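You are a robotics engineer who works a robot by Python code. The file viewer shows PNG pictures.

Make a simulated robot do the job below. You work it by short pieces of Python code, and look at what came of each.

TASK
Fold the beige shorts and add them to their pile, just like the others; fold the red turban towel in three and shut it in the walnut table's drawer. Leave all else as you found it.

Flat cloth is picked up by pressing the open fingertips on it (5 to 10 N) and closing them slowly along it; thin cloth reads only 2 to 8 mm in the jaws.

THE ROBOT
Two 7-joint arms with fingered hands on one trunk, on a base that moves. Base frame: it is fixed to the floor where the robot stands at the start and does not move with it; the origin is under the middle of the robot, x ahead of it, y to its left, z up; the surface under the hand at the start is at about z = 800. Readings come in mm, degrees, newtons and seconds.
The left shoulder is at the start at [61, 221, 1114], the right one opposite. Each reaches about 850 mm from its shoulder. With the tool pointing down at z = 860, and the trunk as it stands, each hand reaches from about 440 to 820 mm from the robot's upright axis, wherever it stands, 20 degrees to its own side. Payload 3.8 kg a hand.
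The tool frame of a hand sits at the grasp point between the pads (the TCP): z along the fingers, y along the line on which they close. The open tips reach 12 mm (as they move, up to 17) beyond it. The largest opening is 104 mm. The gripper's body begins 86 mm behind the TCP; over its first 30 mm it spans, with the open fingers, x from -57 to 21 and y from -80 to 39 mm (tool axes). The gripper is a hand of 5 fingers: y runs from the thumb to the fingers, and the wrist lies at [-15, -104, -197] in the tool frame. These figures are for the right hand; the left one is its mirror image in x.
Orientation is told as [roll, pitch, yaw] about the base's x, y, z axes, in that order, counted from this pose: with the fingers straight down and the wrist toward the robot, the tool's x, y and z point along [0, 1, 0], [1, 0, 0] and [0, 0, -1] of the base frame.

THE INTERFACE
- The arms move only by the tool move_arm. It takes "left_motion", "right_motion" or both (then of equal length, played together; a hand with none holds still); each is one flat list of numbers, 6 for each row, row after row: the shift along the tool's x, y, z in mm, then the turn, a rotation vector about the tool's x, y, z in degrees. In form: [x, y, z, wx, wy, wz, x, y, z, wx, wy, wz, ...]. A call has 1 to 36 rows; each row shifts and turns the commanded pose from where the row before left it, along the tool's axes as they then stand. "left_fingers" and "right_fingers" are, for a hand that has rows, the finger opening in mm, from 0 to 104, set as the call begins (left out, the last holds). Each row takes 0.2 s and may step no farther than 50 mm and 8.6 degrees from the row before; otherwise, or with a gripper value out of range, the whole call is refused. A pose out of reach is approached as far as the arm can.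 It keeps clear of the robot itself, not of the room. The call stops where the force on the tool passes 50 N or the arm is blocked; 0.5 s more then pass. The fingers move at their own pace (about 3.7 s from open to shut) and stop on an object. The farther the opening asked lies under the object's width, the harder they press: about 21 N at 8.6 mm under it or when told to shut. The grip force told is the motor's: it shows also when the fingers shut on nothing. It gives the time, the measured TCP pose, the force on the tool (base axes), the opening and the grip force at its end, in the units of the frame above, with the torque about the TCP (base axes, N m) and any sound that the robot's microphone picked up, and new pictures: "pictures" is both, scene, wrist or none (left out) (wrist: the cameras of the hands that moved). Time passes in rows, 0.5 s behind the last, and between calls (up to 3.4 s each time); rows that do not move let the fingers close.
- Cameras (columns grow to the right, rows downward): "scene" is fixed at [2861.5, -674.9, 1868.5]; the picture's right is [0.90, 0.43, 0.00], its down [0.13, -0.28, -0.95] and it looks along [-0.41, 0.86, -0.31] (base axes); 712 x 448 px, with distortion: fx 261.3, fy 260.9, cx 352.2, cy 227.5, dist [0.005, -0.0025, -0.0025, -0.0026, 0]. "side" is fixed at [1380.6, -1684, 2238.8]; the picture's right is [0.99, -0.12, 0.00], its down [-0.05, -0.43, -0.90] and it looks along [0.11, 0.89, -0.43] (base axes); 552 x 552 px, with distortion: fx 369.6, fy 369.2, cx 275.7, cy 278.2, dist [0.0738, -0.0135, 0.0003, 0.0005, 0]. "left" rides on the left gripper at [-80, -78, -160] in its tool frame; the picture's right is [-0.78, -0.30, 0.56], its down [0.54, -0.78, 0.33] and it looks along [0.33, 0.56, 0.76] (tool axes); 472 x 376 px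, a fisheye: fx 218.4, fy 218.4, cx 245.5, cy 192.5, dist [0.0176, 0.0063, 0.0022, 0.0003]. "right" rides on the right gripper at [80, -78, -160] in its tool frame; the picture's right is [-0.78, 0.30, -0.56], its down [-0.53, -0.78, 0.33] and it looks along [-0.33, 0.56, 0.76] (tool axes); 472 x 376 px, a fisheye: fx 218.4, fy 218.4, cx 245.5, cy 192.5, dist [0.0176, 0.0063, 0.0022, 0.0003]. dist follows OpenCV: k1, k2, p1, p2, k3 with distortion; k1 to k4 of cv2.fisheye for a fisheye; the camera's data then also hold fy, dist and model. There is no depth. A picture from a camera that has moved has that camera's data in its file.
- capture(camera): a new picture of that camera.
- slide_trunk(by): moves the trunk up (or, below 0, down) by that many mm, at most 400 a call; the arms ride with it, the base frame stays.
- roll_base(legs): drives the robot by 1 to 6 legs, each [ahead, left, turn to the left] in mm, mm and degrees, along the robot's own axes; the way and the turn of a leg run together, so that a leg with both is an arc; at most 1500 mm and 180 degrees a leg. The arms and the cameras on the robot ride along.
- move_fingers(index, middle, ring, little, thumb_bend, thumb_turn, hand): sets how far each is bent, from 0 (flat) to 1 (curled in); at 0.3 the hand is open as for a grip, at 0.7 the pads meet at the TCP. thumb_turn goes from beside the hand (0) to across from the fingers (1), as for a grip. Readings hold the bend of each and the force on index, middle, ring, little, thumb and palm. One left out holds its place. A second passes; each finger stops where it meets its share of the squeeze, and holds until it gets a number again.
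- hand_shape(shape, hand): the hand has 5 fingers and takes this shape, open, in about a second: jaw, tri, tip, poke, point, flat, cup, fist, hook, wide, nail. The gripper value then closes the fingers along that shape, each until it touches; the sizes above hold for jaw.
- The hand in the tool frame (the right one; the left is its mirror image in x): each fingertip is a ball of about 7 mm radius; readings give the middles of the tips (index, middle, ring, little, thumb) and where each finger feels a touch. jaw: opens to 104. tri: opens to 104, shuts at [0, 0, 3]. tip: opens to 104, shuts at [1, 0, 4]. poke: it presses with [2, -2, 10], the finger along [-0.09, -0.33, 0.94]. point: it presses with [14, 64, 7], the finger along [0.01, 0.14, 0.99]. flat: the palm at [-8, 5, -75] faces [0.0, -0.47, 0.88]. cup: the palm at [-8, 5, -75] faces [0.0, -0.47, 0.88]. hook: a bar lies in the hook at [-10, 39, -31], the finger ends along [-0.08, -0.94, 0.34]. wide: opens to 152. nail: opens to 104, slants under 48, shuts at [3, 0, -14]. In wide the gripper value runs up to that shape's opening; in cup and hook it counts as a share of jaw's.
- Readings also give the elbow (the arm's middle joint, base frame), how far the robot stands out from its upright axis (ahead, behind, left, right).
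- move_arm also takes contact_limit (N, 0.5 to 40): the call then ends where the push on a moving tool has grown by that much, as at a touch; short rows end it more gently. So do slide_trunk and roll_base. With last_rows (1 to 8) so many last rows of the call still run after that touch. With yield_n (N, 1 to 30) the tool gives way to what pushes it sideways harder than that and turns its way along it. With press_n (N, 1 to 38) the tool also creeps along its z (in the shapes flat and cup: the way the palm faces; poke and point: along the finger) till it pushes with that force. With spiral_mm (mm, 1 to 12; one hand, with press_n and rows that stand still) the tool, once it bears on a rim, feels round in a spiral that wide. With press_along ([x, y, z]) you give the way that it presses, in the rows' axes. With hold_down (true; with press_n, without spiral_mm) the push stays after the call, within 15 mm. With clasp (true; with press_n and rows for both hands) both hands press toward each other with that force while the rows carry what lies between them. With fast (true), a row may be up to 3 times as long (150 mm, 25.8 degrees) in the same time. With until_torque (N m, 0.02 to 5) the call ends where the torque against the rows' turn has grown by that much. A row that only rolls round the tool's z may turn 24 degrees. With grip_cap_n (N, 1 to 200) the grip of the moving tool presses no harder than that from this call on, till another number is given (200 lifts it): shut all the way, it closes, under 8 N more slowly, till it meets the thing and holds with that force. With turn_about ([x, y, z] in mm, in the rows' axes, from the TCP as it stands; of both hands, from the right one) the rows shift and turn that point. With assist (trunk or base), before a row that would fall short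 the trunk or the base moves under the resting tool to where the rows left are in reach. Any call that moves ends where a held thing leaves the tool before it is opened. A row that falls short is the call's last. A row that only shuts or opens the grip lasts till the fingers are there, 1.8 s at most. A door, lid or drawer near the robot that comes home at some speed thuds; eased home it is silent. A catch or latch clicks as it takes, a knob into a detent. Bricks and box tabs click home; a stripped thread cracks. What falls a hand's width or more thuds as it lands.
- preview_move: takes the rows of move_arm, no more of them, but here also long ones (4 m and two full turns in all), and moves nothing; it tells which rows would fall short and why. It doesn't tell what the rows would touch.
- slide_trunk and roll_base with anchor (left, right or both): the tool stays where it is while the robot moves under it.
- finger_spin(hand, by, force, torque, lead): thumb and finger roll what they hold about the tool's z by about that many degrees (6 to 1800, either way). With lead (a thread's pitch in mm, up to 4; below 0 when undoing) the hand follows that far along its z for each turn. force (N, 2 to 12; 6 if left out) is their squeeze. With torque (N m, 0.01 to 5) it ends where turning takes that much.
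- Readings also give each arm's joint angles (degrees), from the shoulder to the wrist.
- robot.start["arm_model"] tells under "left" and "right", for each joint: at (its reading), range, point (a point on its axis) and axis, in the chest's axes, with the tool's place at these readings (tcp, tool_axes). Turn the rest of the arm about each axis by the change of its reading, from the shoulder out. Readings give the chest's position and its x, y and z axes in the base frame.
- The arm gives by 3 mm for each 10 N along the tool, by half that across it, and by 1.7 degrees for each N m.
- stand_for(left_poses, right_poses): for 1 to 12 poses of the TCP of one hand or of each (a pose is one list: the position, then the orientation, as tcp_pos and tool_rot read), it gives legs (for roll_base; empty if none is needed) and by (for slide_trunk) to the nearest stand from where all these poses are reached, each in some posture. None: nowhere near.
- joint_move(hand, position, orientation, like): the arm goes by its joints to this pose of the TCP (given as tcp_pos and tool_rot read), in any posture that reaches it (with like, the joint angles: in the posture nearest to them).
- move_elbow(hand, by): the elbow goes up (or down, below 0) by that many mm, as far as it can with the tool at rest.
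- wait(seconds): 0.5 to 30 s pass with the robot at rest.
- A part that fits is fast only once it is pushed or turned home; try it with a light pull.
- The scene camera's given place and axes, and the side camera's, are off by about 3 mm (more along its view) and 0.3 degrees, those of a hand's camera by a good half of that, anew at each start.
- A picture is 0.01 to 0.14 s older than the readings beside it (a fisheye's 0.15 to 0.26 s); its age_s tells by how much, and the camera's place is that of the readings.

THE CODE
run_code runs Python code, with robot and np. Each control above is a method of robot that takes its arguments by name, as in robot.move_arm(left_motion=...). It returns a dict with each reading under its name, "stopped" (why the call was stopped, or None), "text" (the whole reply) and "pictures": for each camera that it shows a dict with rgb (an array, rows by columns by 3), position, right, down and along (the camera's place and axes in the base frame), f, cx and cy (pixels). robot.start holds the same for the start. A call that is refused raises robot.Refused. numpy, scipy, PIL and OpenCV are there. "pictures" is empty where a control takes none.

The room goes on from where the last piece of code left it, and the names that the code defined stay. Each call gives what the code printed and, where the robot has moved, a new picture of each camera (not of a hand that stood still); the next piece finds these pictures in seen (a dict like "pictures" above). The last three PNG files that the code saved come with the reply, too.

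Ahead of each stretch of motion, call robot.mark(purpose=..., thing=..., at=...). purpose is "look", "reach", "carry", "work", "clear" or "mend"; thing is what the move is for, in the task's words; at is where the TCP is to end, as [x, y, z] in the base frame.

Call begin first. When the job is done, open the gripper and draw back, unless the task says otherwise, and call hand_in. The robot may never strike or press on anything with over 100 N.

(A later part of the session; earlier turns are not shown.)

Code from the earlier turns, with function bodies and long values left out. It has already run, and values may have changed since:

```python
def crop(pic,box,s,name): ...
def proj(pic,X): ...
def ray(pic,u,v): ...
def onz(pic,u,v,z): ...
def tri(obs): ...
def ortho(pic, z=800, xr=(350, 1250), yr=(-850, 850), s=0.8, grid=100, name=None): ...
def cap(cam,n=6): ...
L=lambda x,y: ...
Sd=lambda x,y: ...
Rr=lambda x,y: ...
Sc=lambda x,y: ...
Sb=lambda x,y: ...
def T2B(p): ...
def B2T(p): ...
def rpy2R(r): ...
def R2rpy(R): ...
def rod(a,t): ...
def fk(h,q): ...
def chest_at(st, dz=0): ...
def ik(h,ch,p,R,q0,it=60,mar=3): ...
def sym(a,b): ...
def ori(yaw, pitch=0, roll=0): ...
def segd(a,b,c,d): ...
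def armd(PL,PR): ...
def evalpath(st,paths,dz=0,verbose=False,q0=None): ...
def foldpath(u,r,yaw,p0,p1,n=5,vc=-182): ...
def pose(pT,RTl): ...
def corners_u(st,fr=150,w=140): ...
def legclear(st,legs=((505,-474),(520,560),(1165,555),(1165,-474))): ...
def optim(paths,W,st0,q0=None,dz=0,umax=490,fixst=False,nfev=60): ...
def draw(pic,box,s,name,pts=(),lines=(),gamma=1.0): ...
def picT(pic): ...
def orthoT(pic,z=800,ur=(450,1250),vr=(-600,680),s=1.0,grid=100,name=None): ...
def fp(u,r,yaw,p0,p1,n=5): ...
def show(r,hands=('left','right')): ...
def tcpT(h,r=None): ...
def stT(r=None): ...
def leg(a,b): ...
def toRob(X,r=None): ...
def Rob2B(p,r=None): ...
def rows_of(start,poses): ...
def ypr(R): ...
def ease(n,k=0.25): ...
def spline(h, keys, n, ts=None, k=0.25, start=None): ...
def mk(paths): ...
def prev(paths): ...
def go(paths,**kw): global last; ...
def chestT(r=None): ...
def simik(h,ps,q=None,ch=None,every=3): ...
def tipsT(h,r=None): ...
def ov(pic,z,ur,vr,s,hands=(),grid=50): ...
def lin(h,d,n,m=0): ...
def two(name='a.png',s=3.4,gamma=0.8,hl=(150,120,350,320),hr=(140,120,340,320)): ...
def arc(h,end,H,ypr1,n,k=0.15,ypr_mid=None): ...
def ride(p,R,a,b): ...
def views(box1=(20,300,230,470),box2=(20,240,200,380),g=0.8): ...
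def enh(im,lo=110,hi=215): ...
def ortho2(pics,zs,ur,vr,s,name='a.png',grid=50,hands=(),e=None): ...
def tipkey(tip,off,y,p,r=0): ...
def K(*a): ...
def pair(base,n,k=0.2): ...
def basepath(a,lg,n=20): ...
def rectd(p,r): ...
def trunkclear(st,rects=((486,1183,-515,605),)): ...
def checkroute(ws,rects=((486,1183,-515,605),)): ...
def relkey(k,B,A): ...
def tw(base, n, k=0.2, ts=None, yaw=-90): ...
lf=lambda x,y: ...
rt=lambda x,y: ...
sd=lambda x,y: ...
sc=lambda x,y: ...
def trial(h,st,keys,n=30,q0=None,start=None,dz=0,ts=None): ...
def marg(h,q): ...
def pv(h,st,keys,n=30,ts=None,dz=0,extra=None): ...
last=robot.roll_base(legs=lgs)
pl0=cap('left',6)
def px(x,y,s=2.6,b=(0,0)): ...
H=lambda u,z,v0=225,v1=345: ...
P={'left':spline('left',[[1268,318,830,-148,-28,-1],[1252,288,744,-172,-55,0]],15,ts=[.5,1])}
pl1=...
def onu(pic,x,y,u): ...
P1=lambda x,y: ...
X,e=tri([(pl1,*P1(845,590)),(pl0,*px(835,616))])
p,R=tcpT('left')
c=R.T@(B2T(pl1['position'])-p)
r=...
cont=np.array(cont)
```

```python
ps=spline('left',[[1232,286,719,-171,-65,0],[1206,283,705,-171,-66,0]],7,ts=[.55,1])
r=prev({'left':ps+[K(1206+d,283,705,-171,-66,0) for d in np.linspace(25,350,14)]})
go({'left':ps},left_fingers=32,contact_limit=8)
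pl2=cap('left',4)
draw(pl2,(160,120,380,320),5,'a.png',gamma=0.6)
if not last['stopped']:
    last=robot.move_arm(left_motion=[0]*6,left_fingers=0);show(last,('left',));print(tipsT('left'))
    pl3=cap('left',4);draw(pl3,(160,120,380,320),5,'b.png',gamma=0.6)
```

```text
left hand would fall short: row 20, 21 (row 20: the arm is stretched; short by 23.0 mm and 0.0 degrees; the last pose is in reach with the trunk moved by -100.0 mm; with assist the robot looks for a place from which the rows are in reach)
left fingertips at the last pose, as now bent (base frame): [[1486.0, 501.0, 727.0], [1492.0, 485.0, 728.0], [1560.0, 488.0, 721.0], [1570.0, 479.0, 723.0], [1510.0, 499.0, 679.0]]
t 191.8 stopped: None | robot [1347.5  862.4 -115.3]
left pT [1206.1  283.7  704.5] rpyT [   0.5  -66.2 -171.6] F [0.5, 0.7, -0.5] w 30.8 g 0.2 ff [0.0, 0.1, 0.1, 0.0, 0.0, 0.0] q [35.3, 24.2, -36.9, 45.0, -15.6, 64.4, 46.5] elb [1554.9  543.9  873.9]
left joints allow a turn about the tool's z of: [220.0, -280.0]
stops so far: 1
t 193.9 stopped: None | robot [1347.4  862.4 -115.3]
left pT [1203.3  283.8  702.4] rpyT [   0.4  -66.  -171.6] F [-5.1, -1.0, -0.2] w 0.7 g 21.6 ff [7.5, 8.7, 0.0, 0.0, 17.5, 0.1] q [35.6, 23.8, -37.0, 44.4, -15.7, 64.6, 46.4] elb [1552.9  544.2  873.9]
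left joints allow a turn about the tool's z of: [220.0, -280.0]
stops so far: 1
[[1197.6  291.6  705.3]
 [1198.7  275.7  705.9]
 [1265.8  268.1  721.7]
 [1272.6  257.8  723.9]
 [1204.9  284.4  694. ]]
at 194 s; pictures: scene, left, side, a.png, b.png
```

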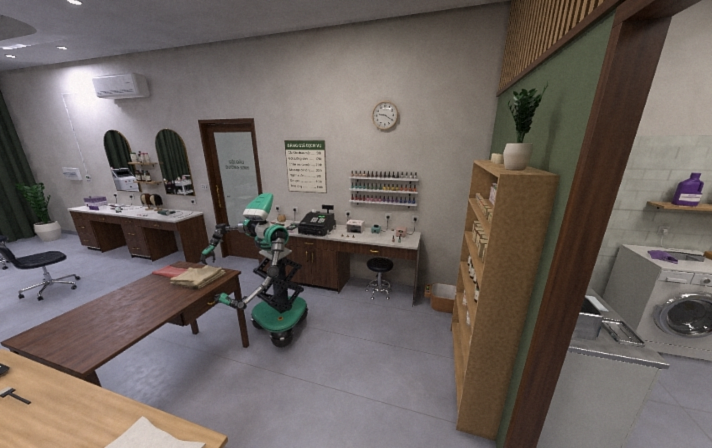

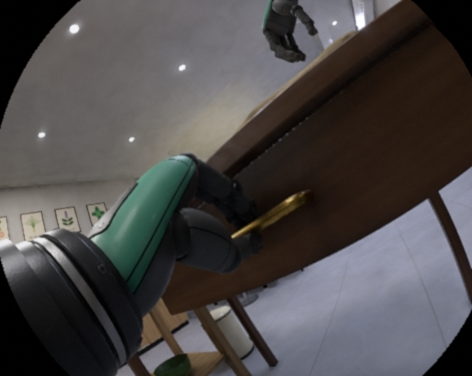

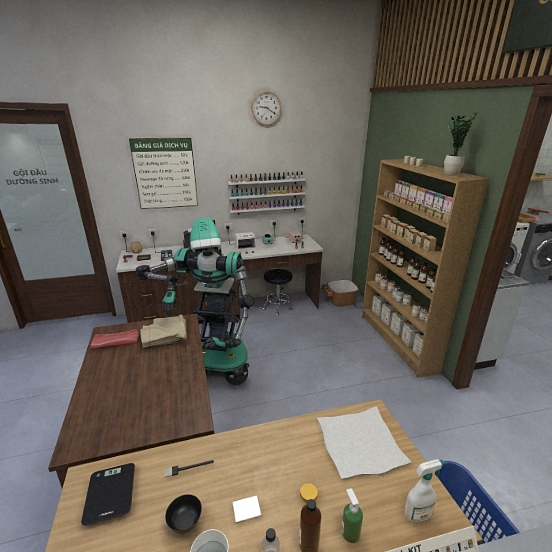

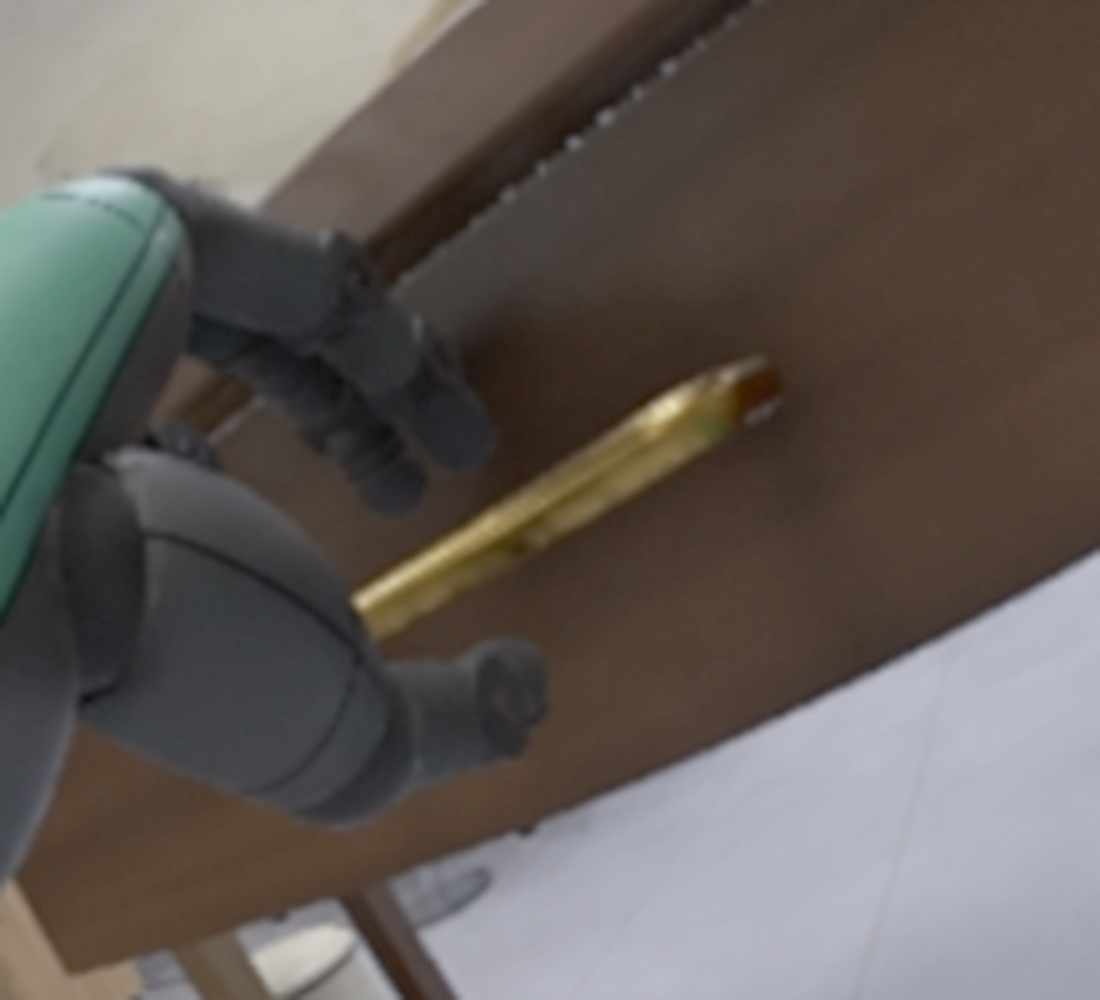

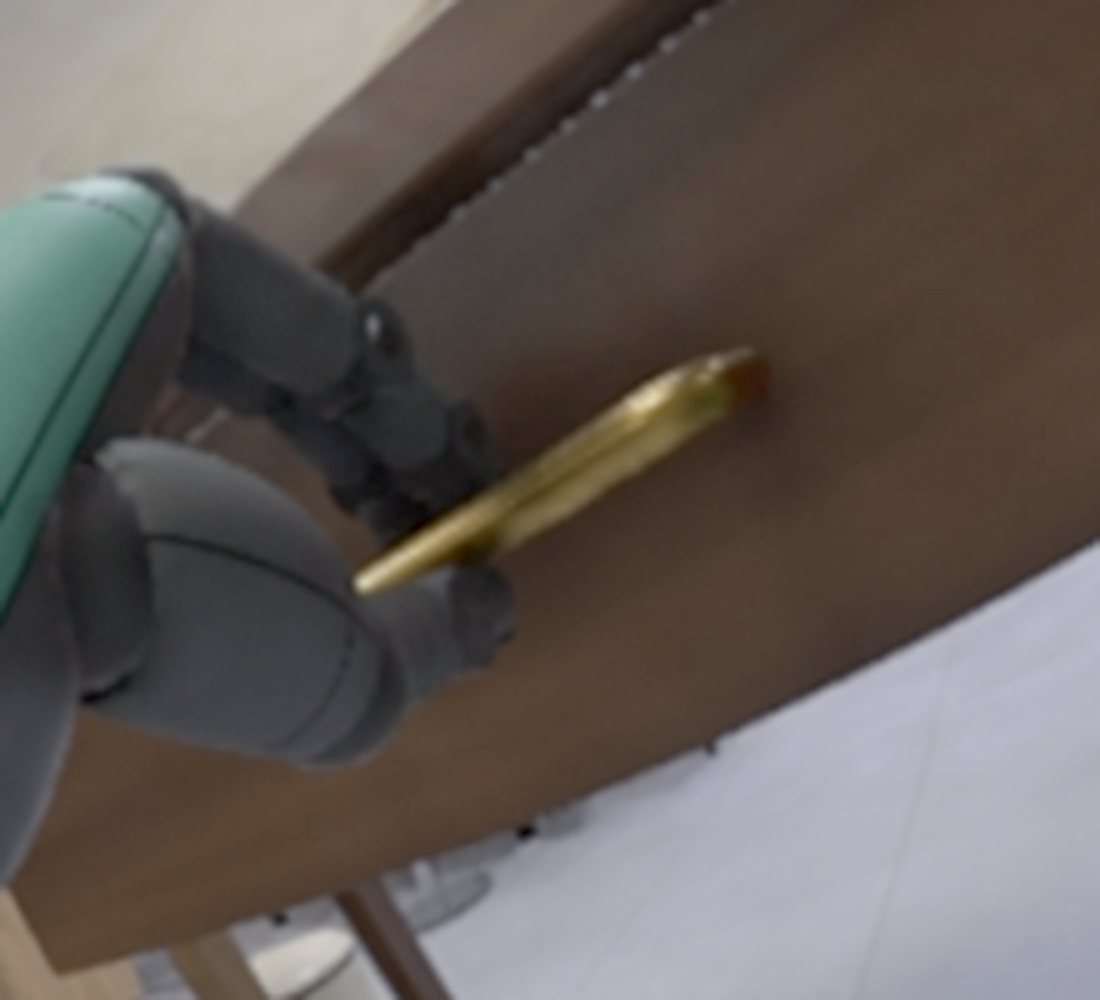

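```python
robot.mark(purpose='work',thing="walnut table's drawer",at=[float(a) for a in T2B([1490,283,703])])
p,R=tcpT('left');p_shut=p.copy()
d=np.cumsum([2,5,9,13,16,19,20,20,20,20,18,16,12,8])
go({'left':[(p+[x,0,0],R) for x in d]},yield_n=6)
s,t=views((150,290,290,410),(150,250,290,360))
```

```text
t 197.3 stopped: None | robot [1347.5  862.4 -115.3]
left pT [1400.7  285.1  700. ] rpyT [  -0.2  -66.  -171.1] F [-5.1, -1.5, -3.9] w 2.3 g 20.7 ff [6.4, 7.3, 0.0, 0.0, 18.2, 0.1] q [26.0, 40.5, -31.3, 42.9, -10.6, 83.3, 49.6] elb [1643.5  557.8  896.1]
left joints allow a turn about the tool's z of: [230.0, -270.0]
stops so far: 1
at 197 s; pictures: scene, left, side, a.png, b.png
```

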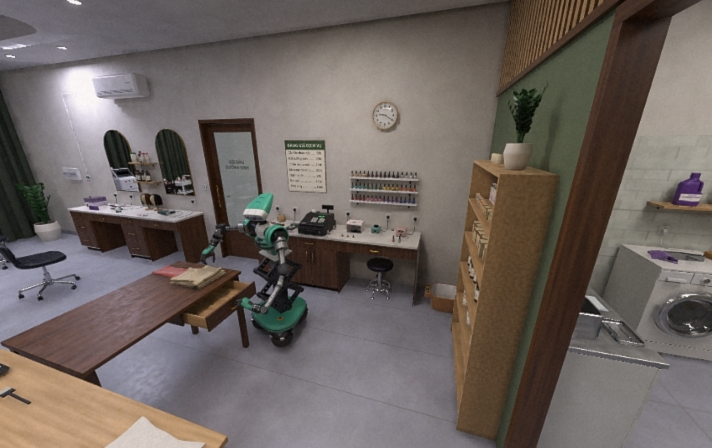

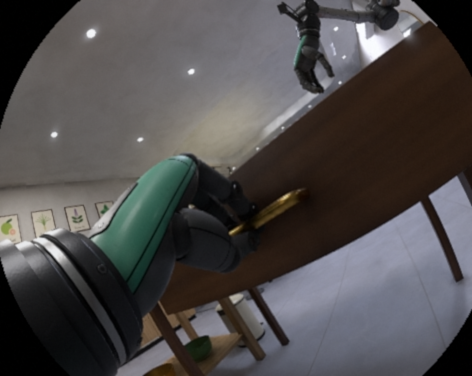

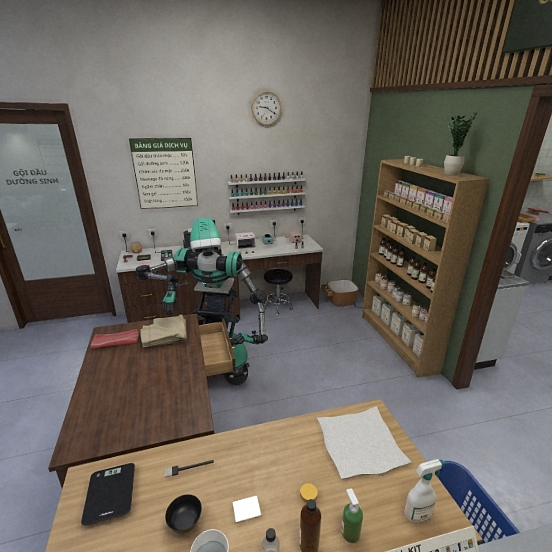

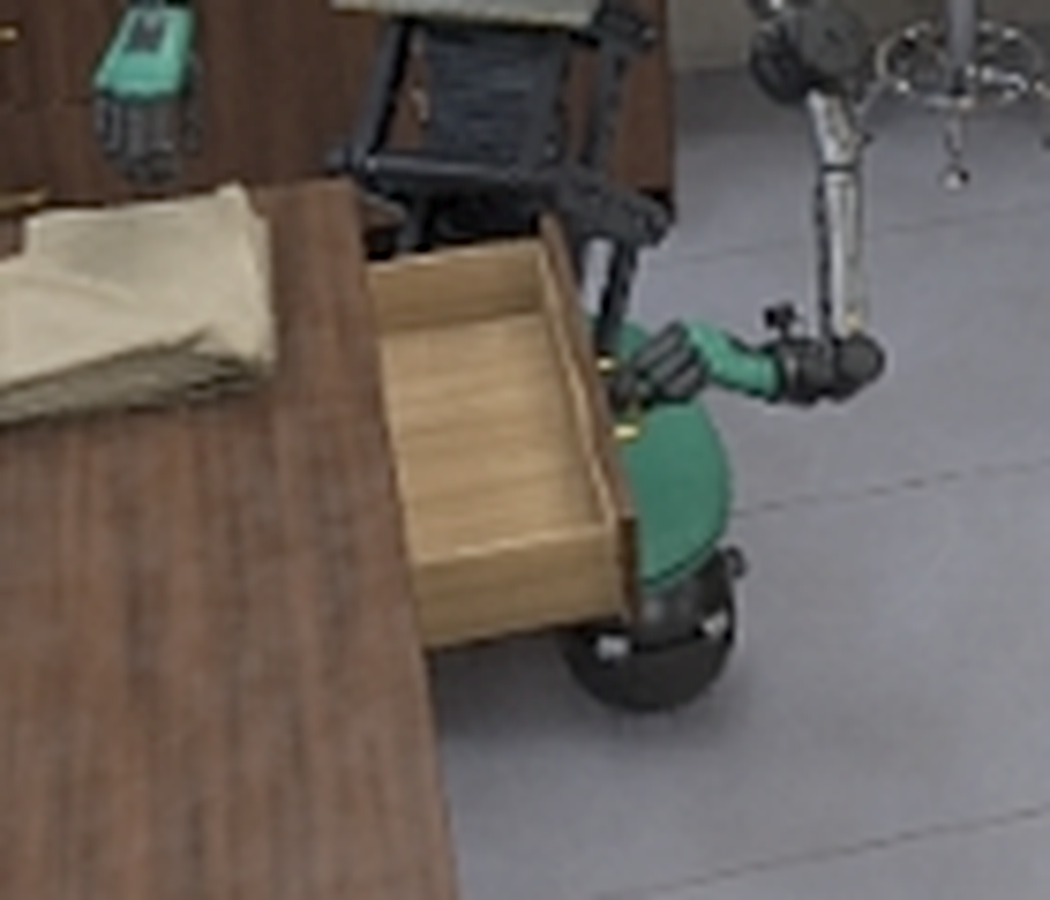

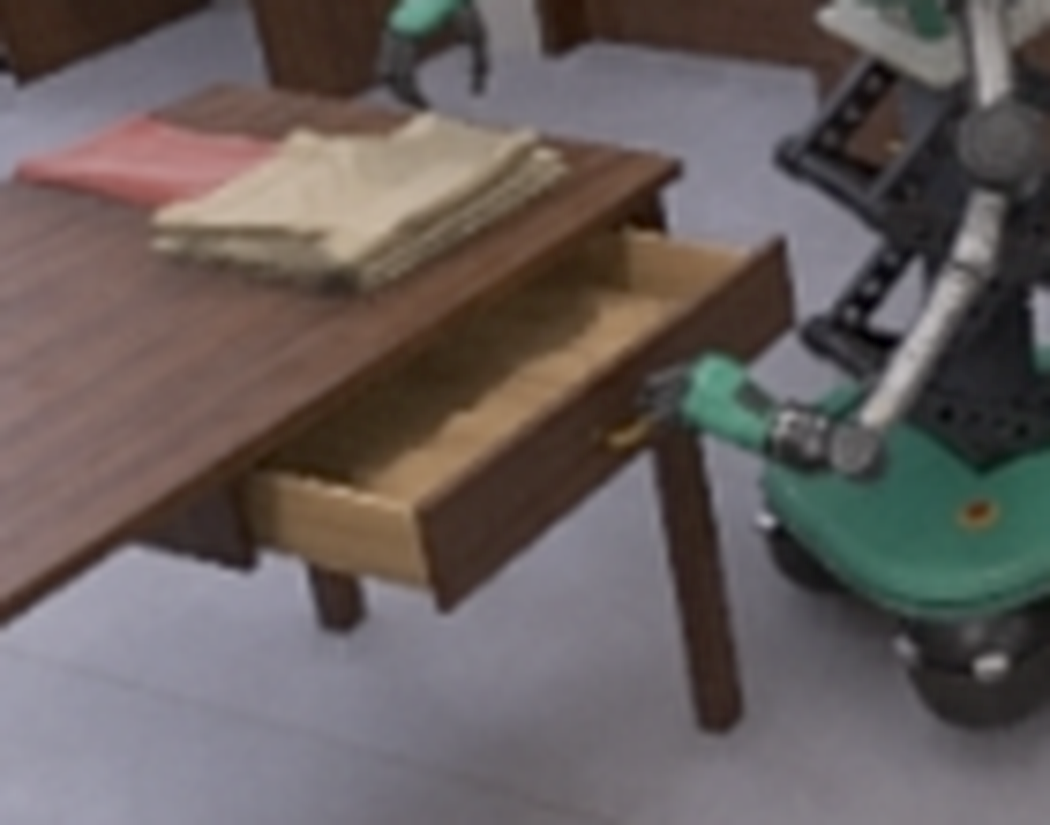

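```python
p,R=tcpT('left');y0=ypr(R)
ps=[(p+[x,0,0.012*x],ori(y0[0],y0[1]+6*x/128,y0[2])) for x in np.linspace(8,128,16)]
r=prev({'left':ps})
if 'every row' in r['text']:
    go({'left':ps},yield_n=6,contact_limit=9)
    print('open',tcpT('left')[0]-p_shut)
    s,t=views((150,290,290,410),(150,250,290,360))
```

```text
every row is in reach
left fingertips at the last pose, as now bent (base frame): [[1473.0, 502.0, 707.0], [1479.0, 482.0, 707.0], [1541.0, 488.0, 734.0], [1549.0, 478.0, 737.0], [1479.0, 494.0, 701.0]]
t 203.0 stopped: None | robot [1347.5  862.4 -115.3]
left pT [1528.7  285.1  700.1] rpyT [  -0.4  -60.6 -171.1] F [-5.0, -1.0, -5.8] w 2.3 g 20.6 ff [6.0, 7.1, 0.0, 0.0, 19.3, 0.0] q [31.6, 45.2, -32.5, 21.9, -13.6, 100.9, 51.8] elb [1653.8  536.   918.9]
left joints allow a turn about the tool's z of: [0.0, -220.0]
stops so far: 1
open [325.4   1.3  -2.3]
at 203 s; pictures: scene, left, side, a.png, b.png
```

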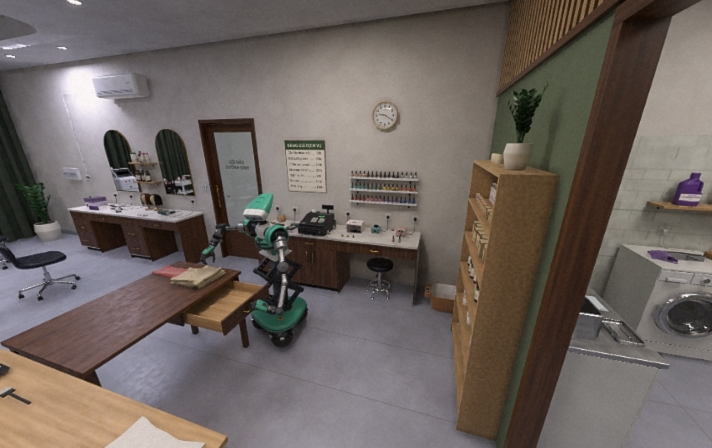

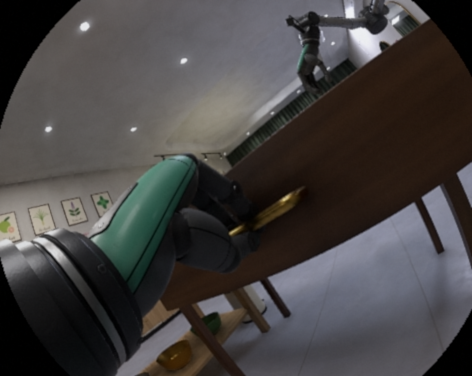

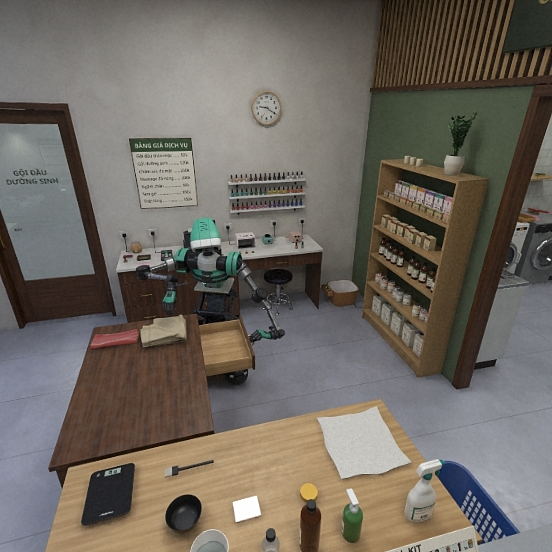

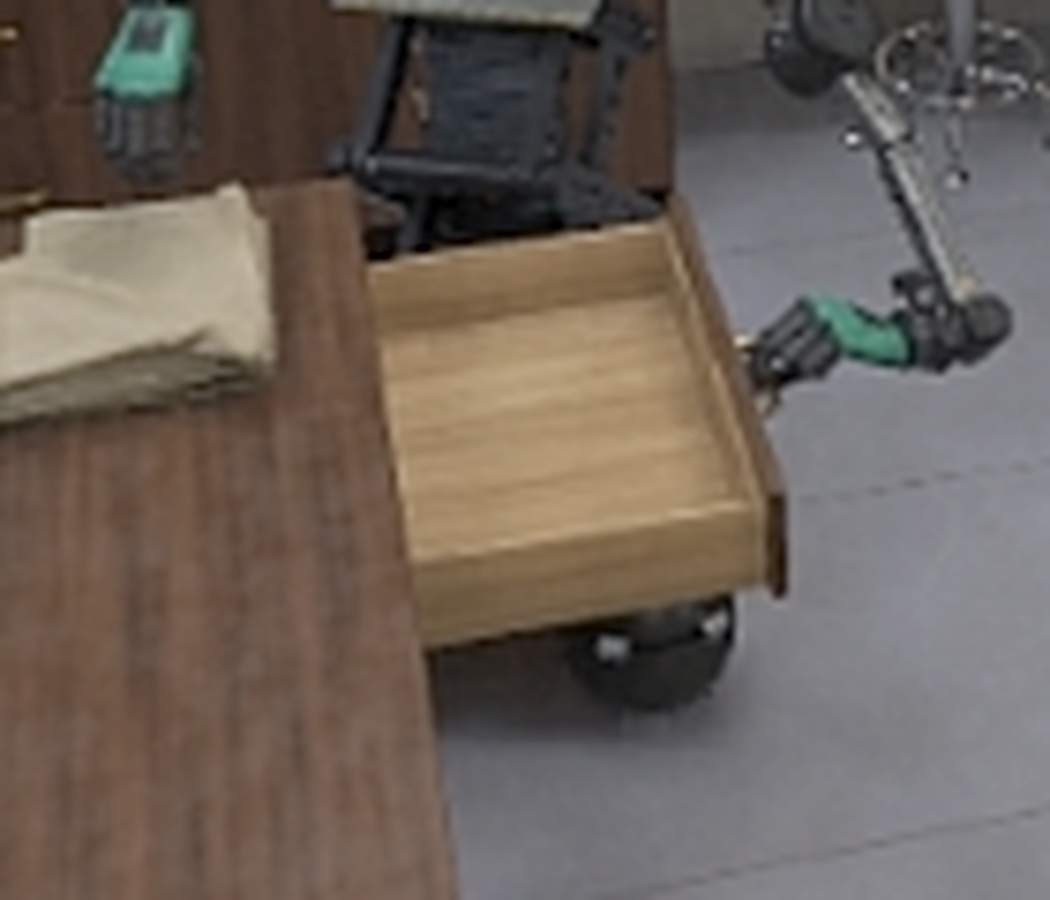

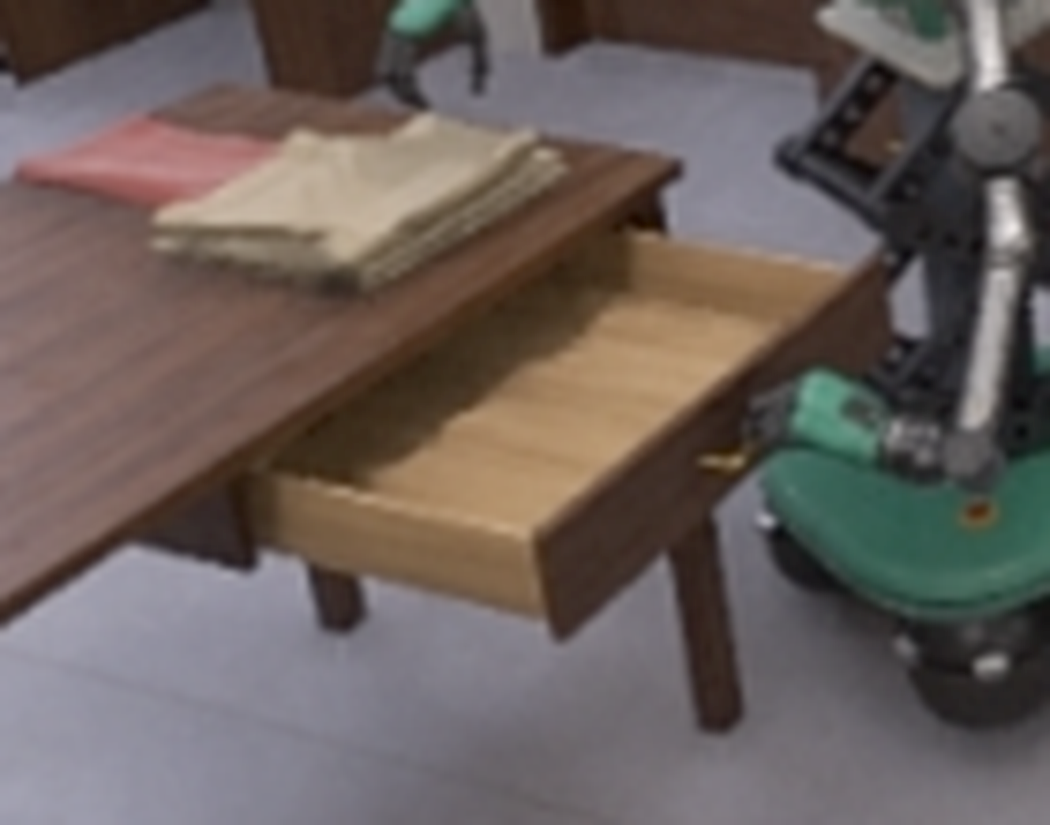

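```python
p_open=tcpT('left')[0].copy()
p,R=tcpT('left')
ps=[(p,R)]*4+spline('left',[[1552,290,718,-169,-55,0],[1545,300,800,-158,-42,0],[1420,325,895,-135,-18,-2],[1245,345,932,-116,0,-3]],21,ts=[.17,.38,.68,1],k=.2)
r=prev({'left':ps})
if 'every row' in r['text']:
    robot.mark(purpose='clear',thing="walnut table's drawer",at=[float(a) for a in T2B([1245,345,932])])
    go({'left':ps},left_fingers=48)
    pl4=cap('left',6);pr4=cap('right',6)
    draw(pl4,(0,0,472,376),2.6,'a.png',gamma=0.8);draw(pr4,(0,0,472,376),2.6,'b.png',gamma=0.8)
```

```text
every row is in reach
left fingertips at the last pose, as now bent (base frame): [[1181.0, 514.0, 936.0], [1201.0, 508.0, 935.0], [1218.0, 510.0, 1001.0], [1230.0, 506.0, 1005.0], [1192.0, 519.0, 937.0]]
t 212.2 stopped: None | robot [1347.5  862.4 -115.3]
left pT [1249.   343.3  937.5] rpyT [  -3.1   -0.4 -115.9] F [-0.4, -0.1, -0.2] w 47.8 g 0.0 ff [0.1, 0.1, 0.1, 0.0, 0.0, 0.1] q [70.1, 49.8, -53.3, 123.0, 48.1, -89.8, 59.7] elb [1626.9  454.  1022.9]
left joints allow a turn about the tool's z of: [220.0, -120.0]
stops so far: 1
at 212 s; pictures: scene, left, side, a.png, b.png
```

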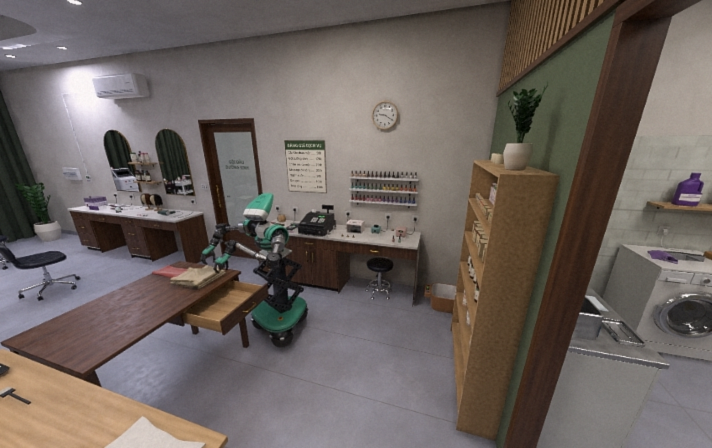

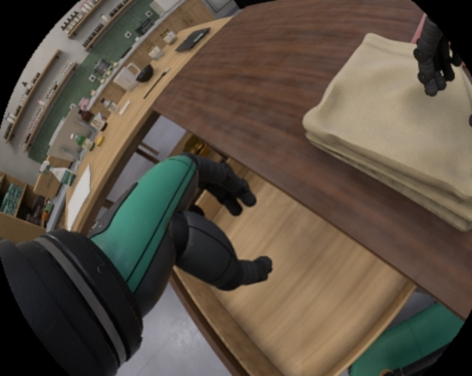

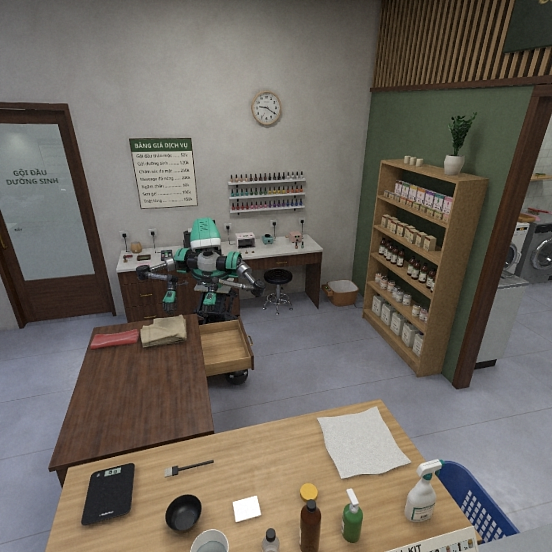

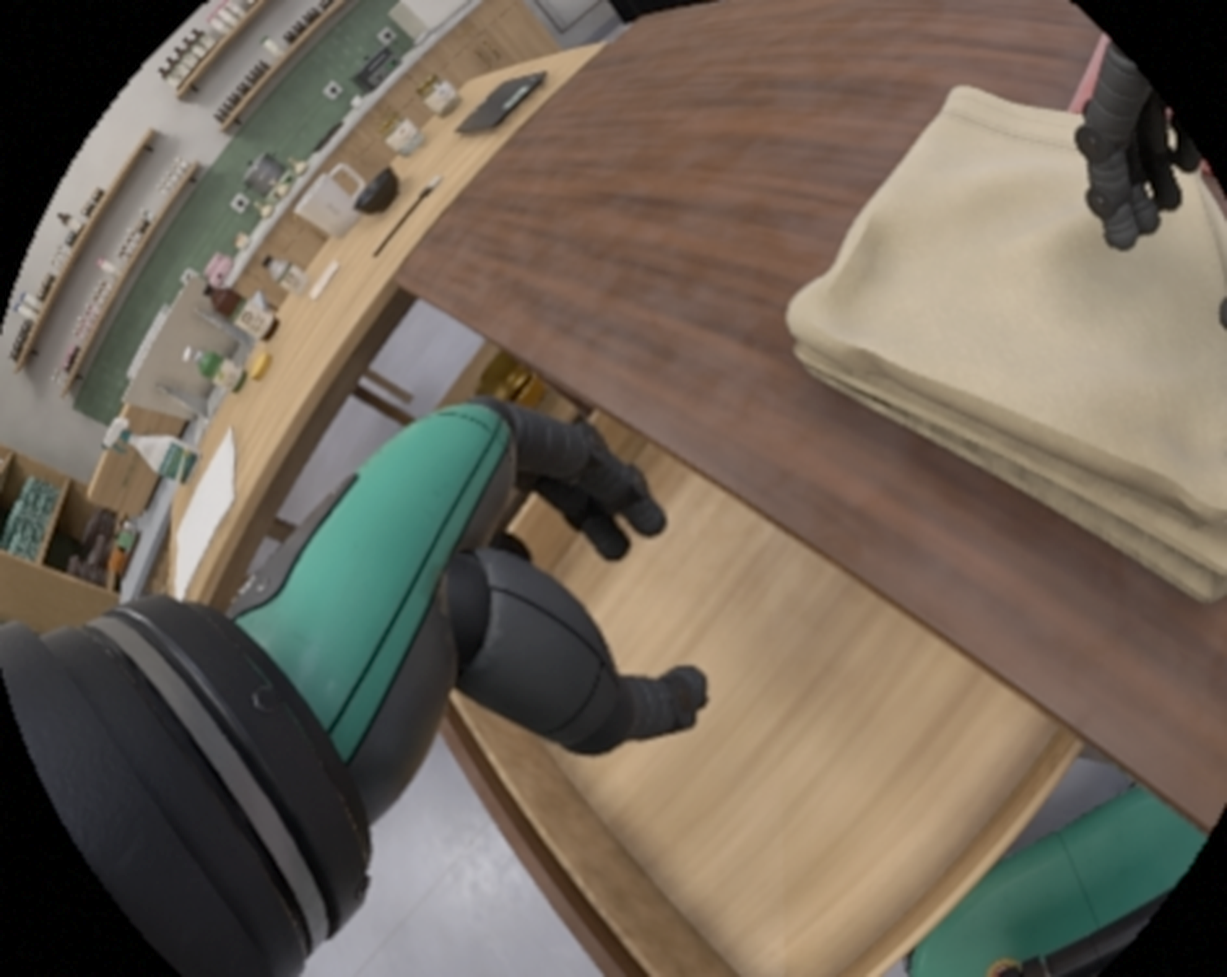

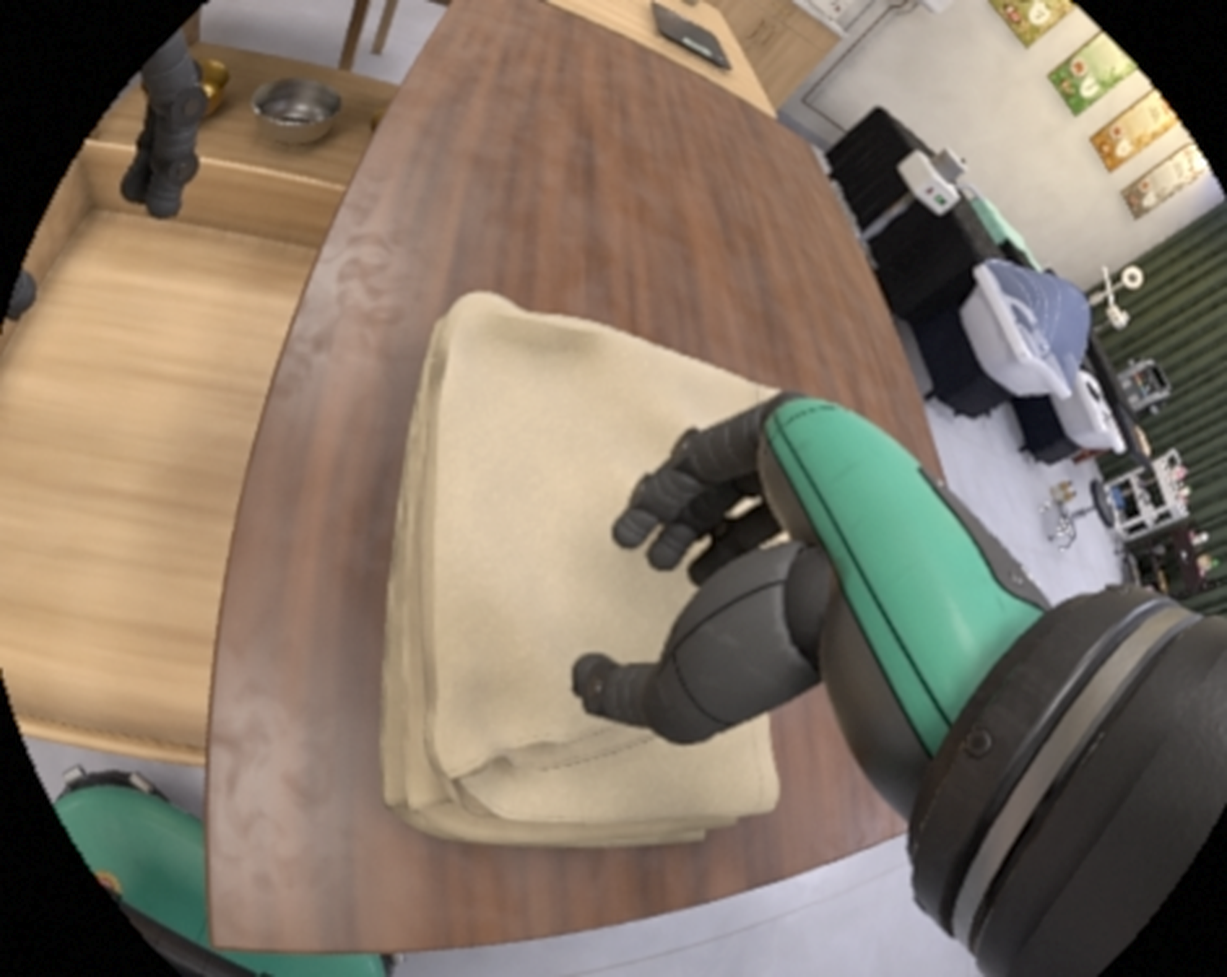

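```python
s=cap('side',8);t=cap('scene',8)
def box(u0,u1,v0,v1,z): return [T2B([u0,v0,z]),T2B([u1,v0,z]),T2B([u1,v1,z]),T2B([u0,v1,z])]
for z in (655,665,675):print(z,'floor corner far',np.round(B2T(onz(pr4,*px(95,208),z))),np.round(B2T(onz(pr4,*px(320,248),z))),'near',np.round(B2T(onz(pl4,*px(1050,745),z))),'front',np.round(B2T(onz(pl4,*px(570,785),z))),np.round(B2T(onz(pl4,*px(730,965),z))))
for z in (740,750,760):print(z,'rim far',np.round(B2T(onz(pr4,*px(88,143),z))),np.round(B2T(onz(pr4,*px(345,187),z))),'near',np.round(B2T(onz(pl4,*px(1072,742),z))),np.round(B2T(onz(pr4,*px(200,757),z))),'front',np.round(B2T(onz(pl4,*px(540,820),z))))
L=[box(1187,1467,65,500,665),box(1187,1467,60,505,748),[T2B([1497,39,763]),T2B([1497,525,763])]]
draw(s,(190,305,270,385),12,'a.png',lines=L);draw(t,(175,265,275,345),11,'b.png',lines=L,gamma=.8)
draw(pr4,(0,30,200,330),3.5,'c.png',lines=L)
S2=(820,900,-100)
lgs=checkroute([stT(),S2],rects=((486,1187,-515,605),(1187,1540,39,528)))
```

```text
655 floor corner far [1476.   43.  655.] [1213.   42.  655.] near [1191.  508.  655.] front [1483.  219.  655.] [1481.  441.  655.]
665 floor corner far [1468.   53.  665.] [1211.   52.  665.] near [1191.  507.  665.] front [1477.  224.  665.] [1475.  441.  665.]
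675 floor corner far [1460.   63.  675.] [1209.   62.  675.] near [1192.  505.  675.] front [1472.  229.  675.] [1469.  441.  675.]
740 rim far [1467.   45.  740.] [1198.   42.  740.] near [1187.  506.  740.] [1201.  509.  740.] front [1476.  262.  740.]
750 rim far [1457.   58.  750.] [1196.   55.  750.] near [1188.  505.  750.] [1199.  509.  750.] front [1469.  267.  750.]
760 rim far [1447.   70.  760.] [1194.   68.  760.] near [1189.  503.  760.] [1197.  508.  760.] front [1462.  272.  760.]
[ 124. -516.   15.] leg clear [88, 71, 57, 45, 51, 82, 129] trunk [149, 132, 117, 121, 128, 132, 133] max v 904
at 212 s; pictures: a.png, b.png, c.png
```

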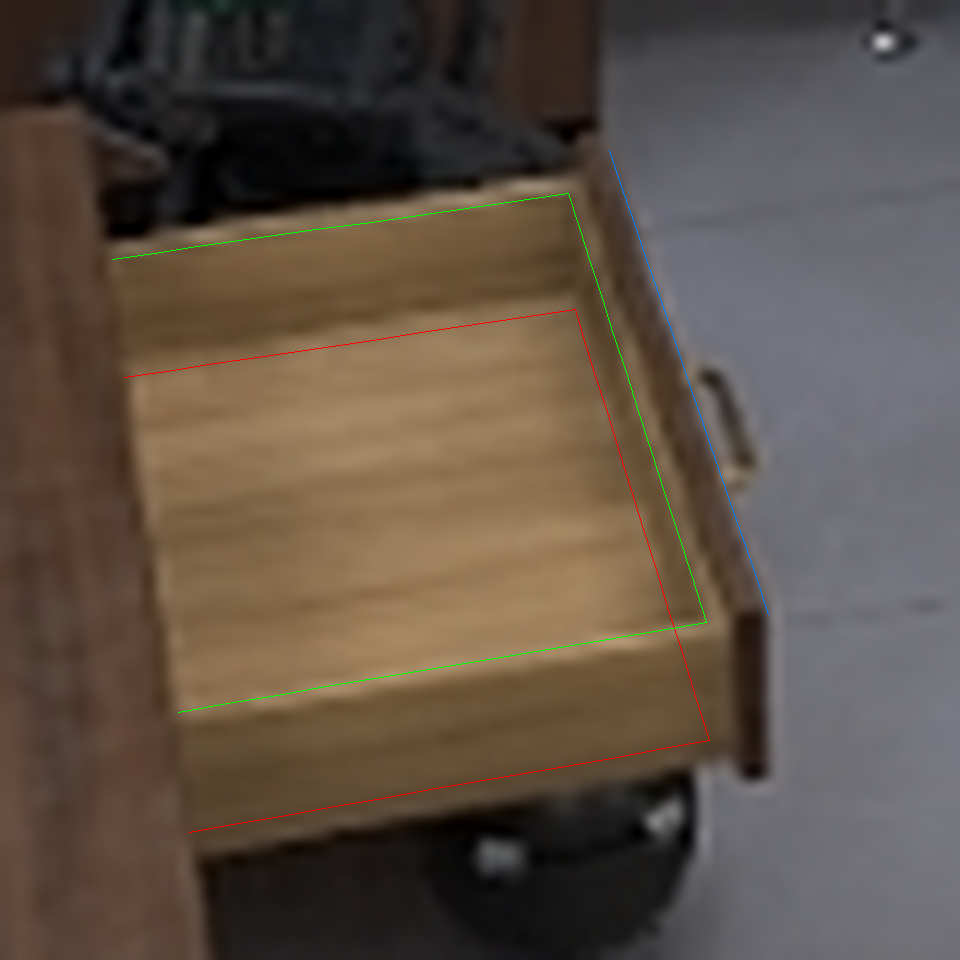

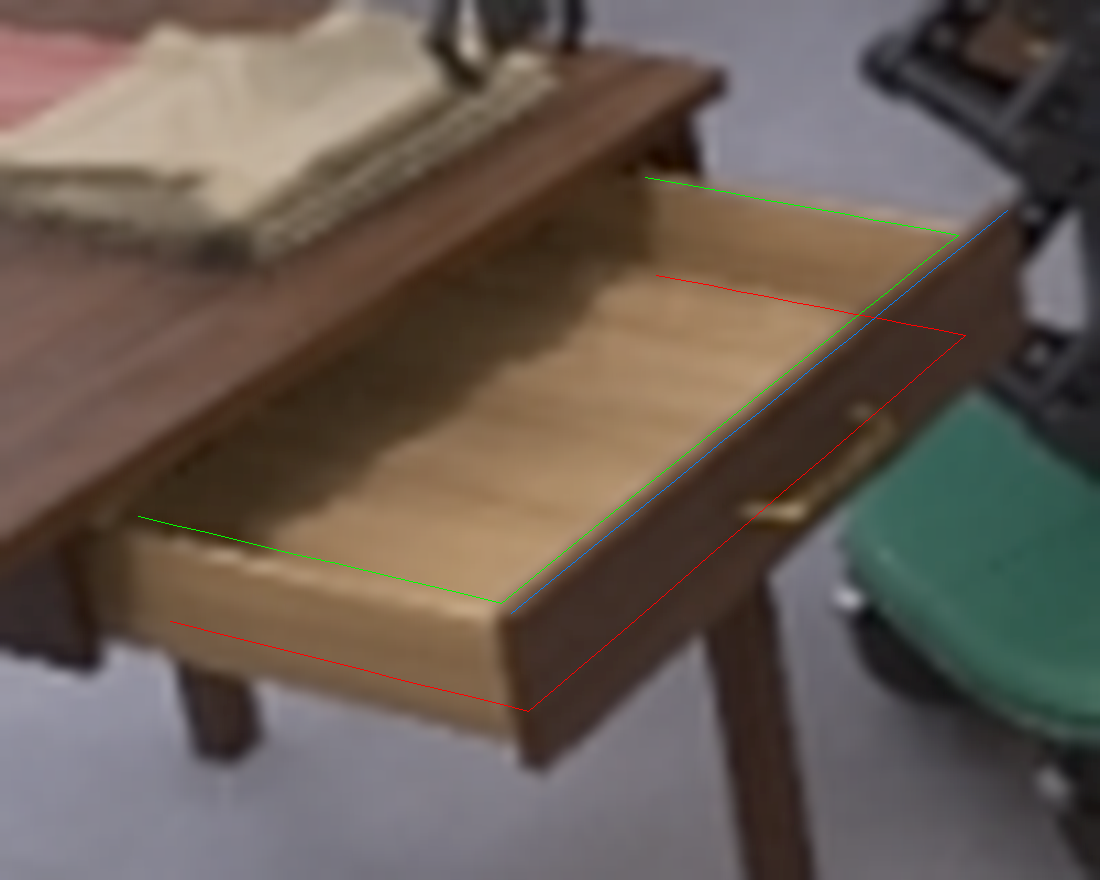

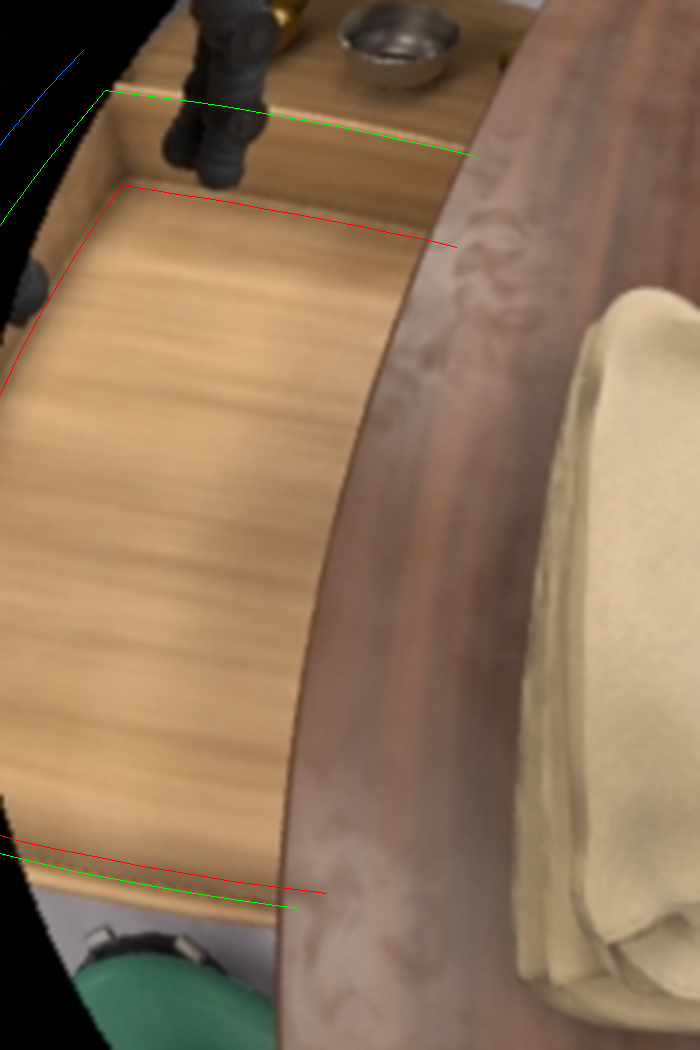

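```python
S2=(820,925,-100)
lgs=checkroute([stT(),S2],rects=((486,1187,-515,605),(1187,1540,39,528)))
robot.mark(purpose='reach',thing="red turban towel",at=[float(a) for a in T2B([755,360,815])])
last=robot.roll_base(legs=lgs);show(last)
pl=cap('left',6);pr=cap('right',6)
ortho2([pl,pr],[806,806],(470,850),(270,500),2.6,'a.png',e=2)
two('b.png',s=2.0,hl=(60,20,460,376),hr=(20,20,420,376))
```

```text
[ 101. -523.   15.] leg clear [90, 77, 66, 58, 68, 101, 147] trunk [151, 138, 127, 135, 145, 153, 158] max v 925
t 215.4 stopped: None | robot [ 821.   924.5 -100.1]
left pT [867.  398.4 937.3] rpyT [  -3.2   -0.5 -100.7] F [-0.5, -0.5, -0.2] w 47.8 g 0.0 ff [0.1, 0.0, 0.1, 0.1, 0.0, 0.0] q [70.0, 49.8, -53.3, 122.9, 48.1, -89.7, 59.6] elb [1202.   605.8 1022.8]
right pT [630.5 437.6 930.4] rpyT [  4.   -0.3 -98.4] F [0.1, 0.2, 0.0] w 38.9 g 0.0 ff [0.0, 0.0, 0.0, 0.1, 0.0, 0.0] q [91.0, 51.3, -77.7, 121.2, 54.4, -79.5, 69.8] elb [ 352.3  739.1 1085.2]
stops so far: 1
at 215 s; pictures: scene, right, left, side, a.png, b.png
```

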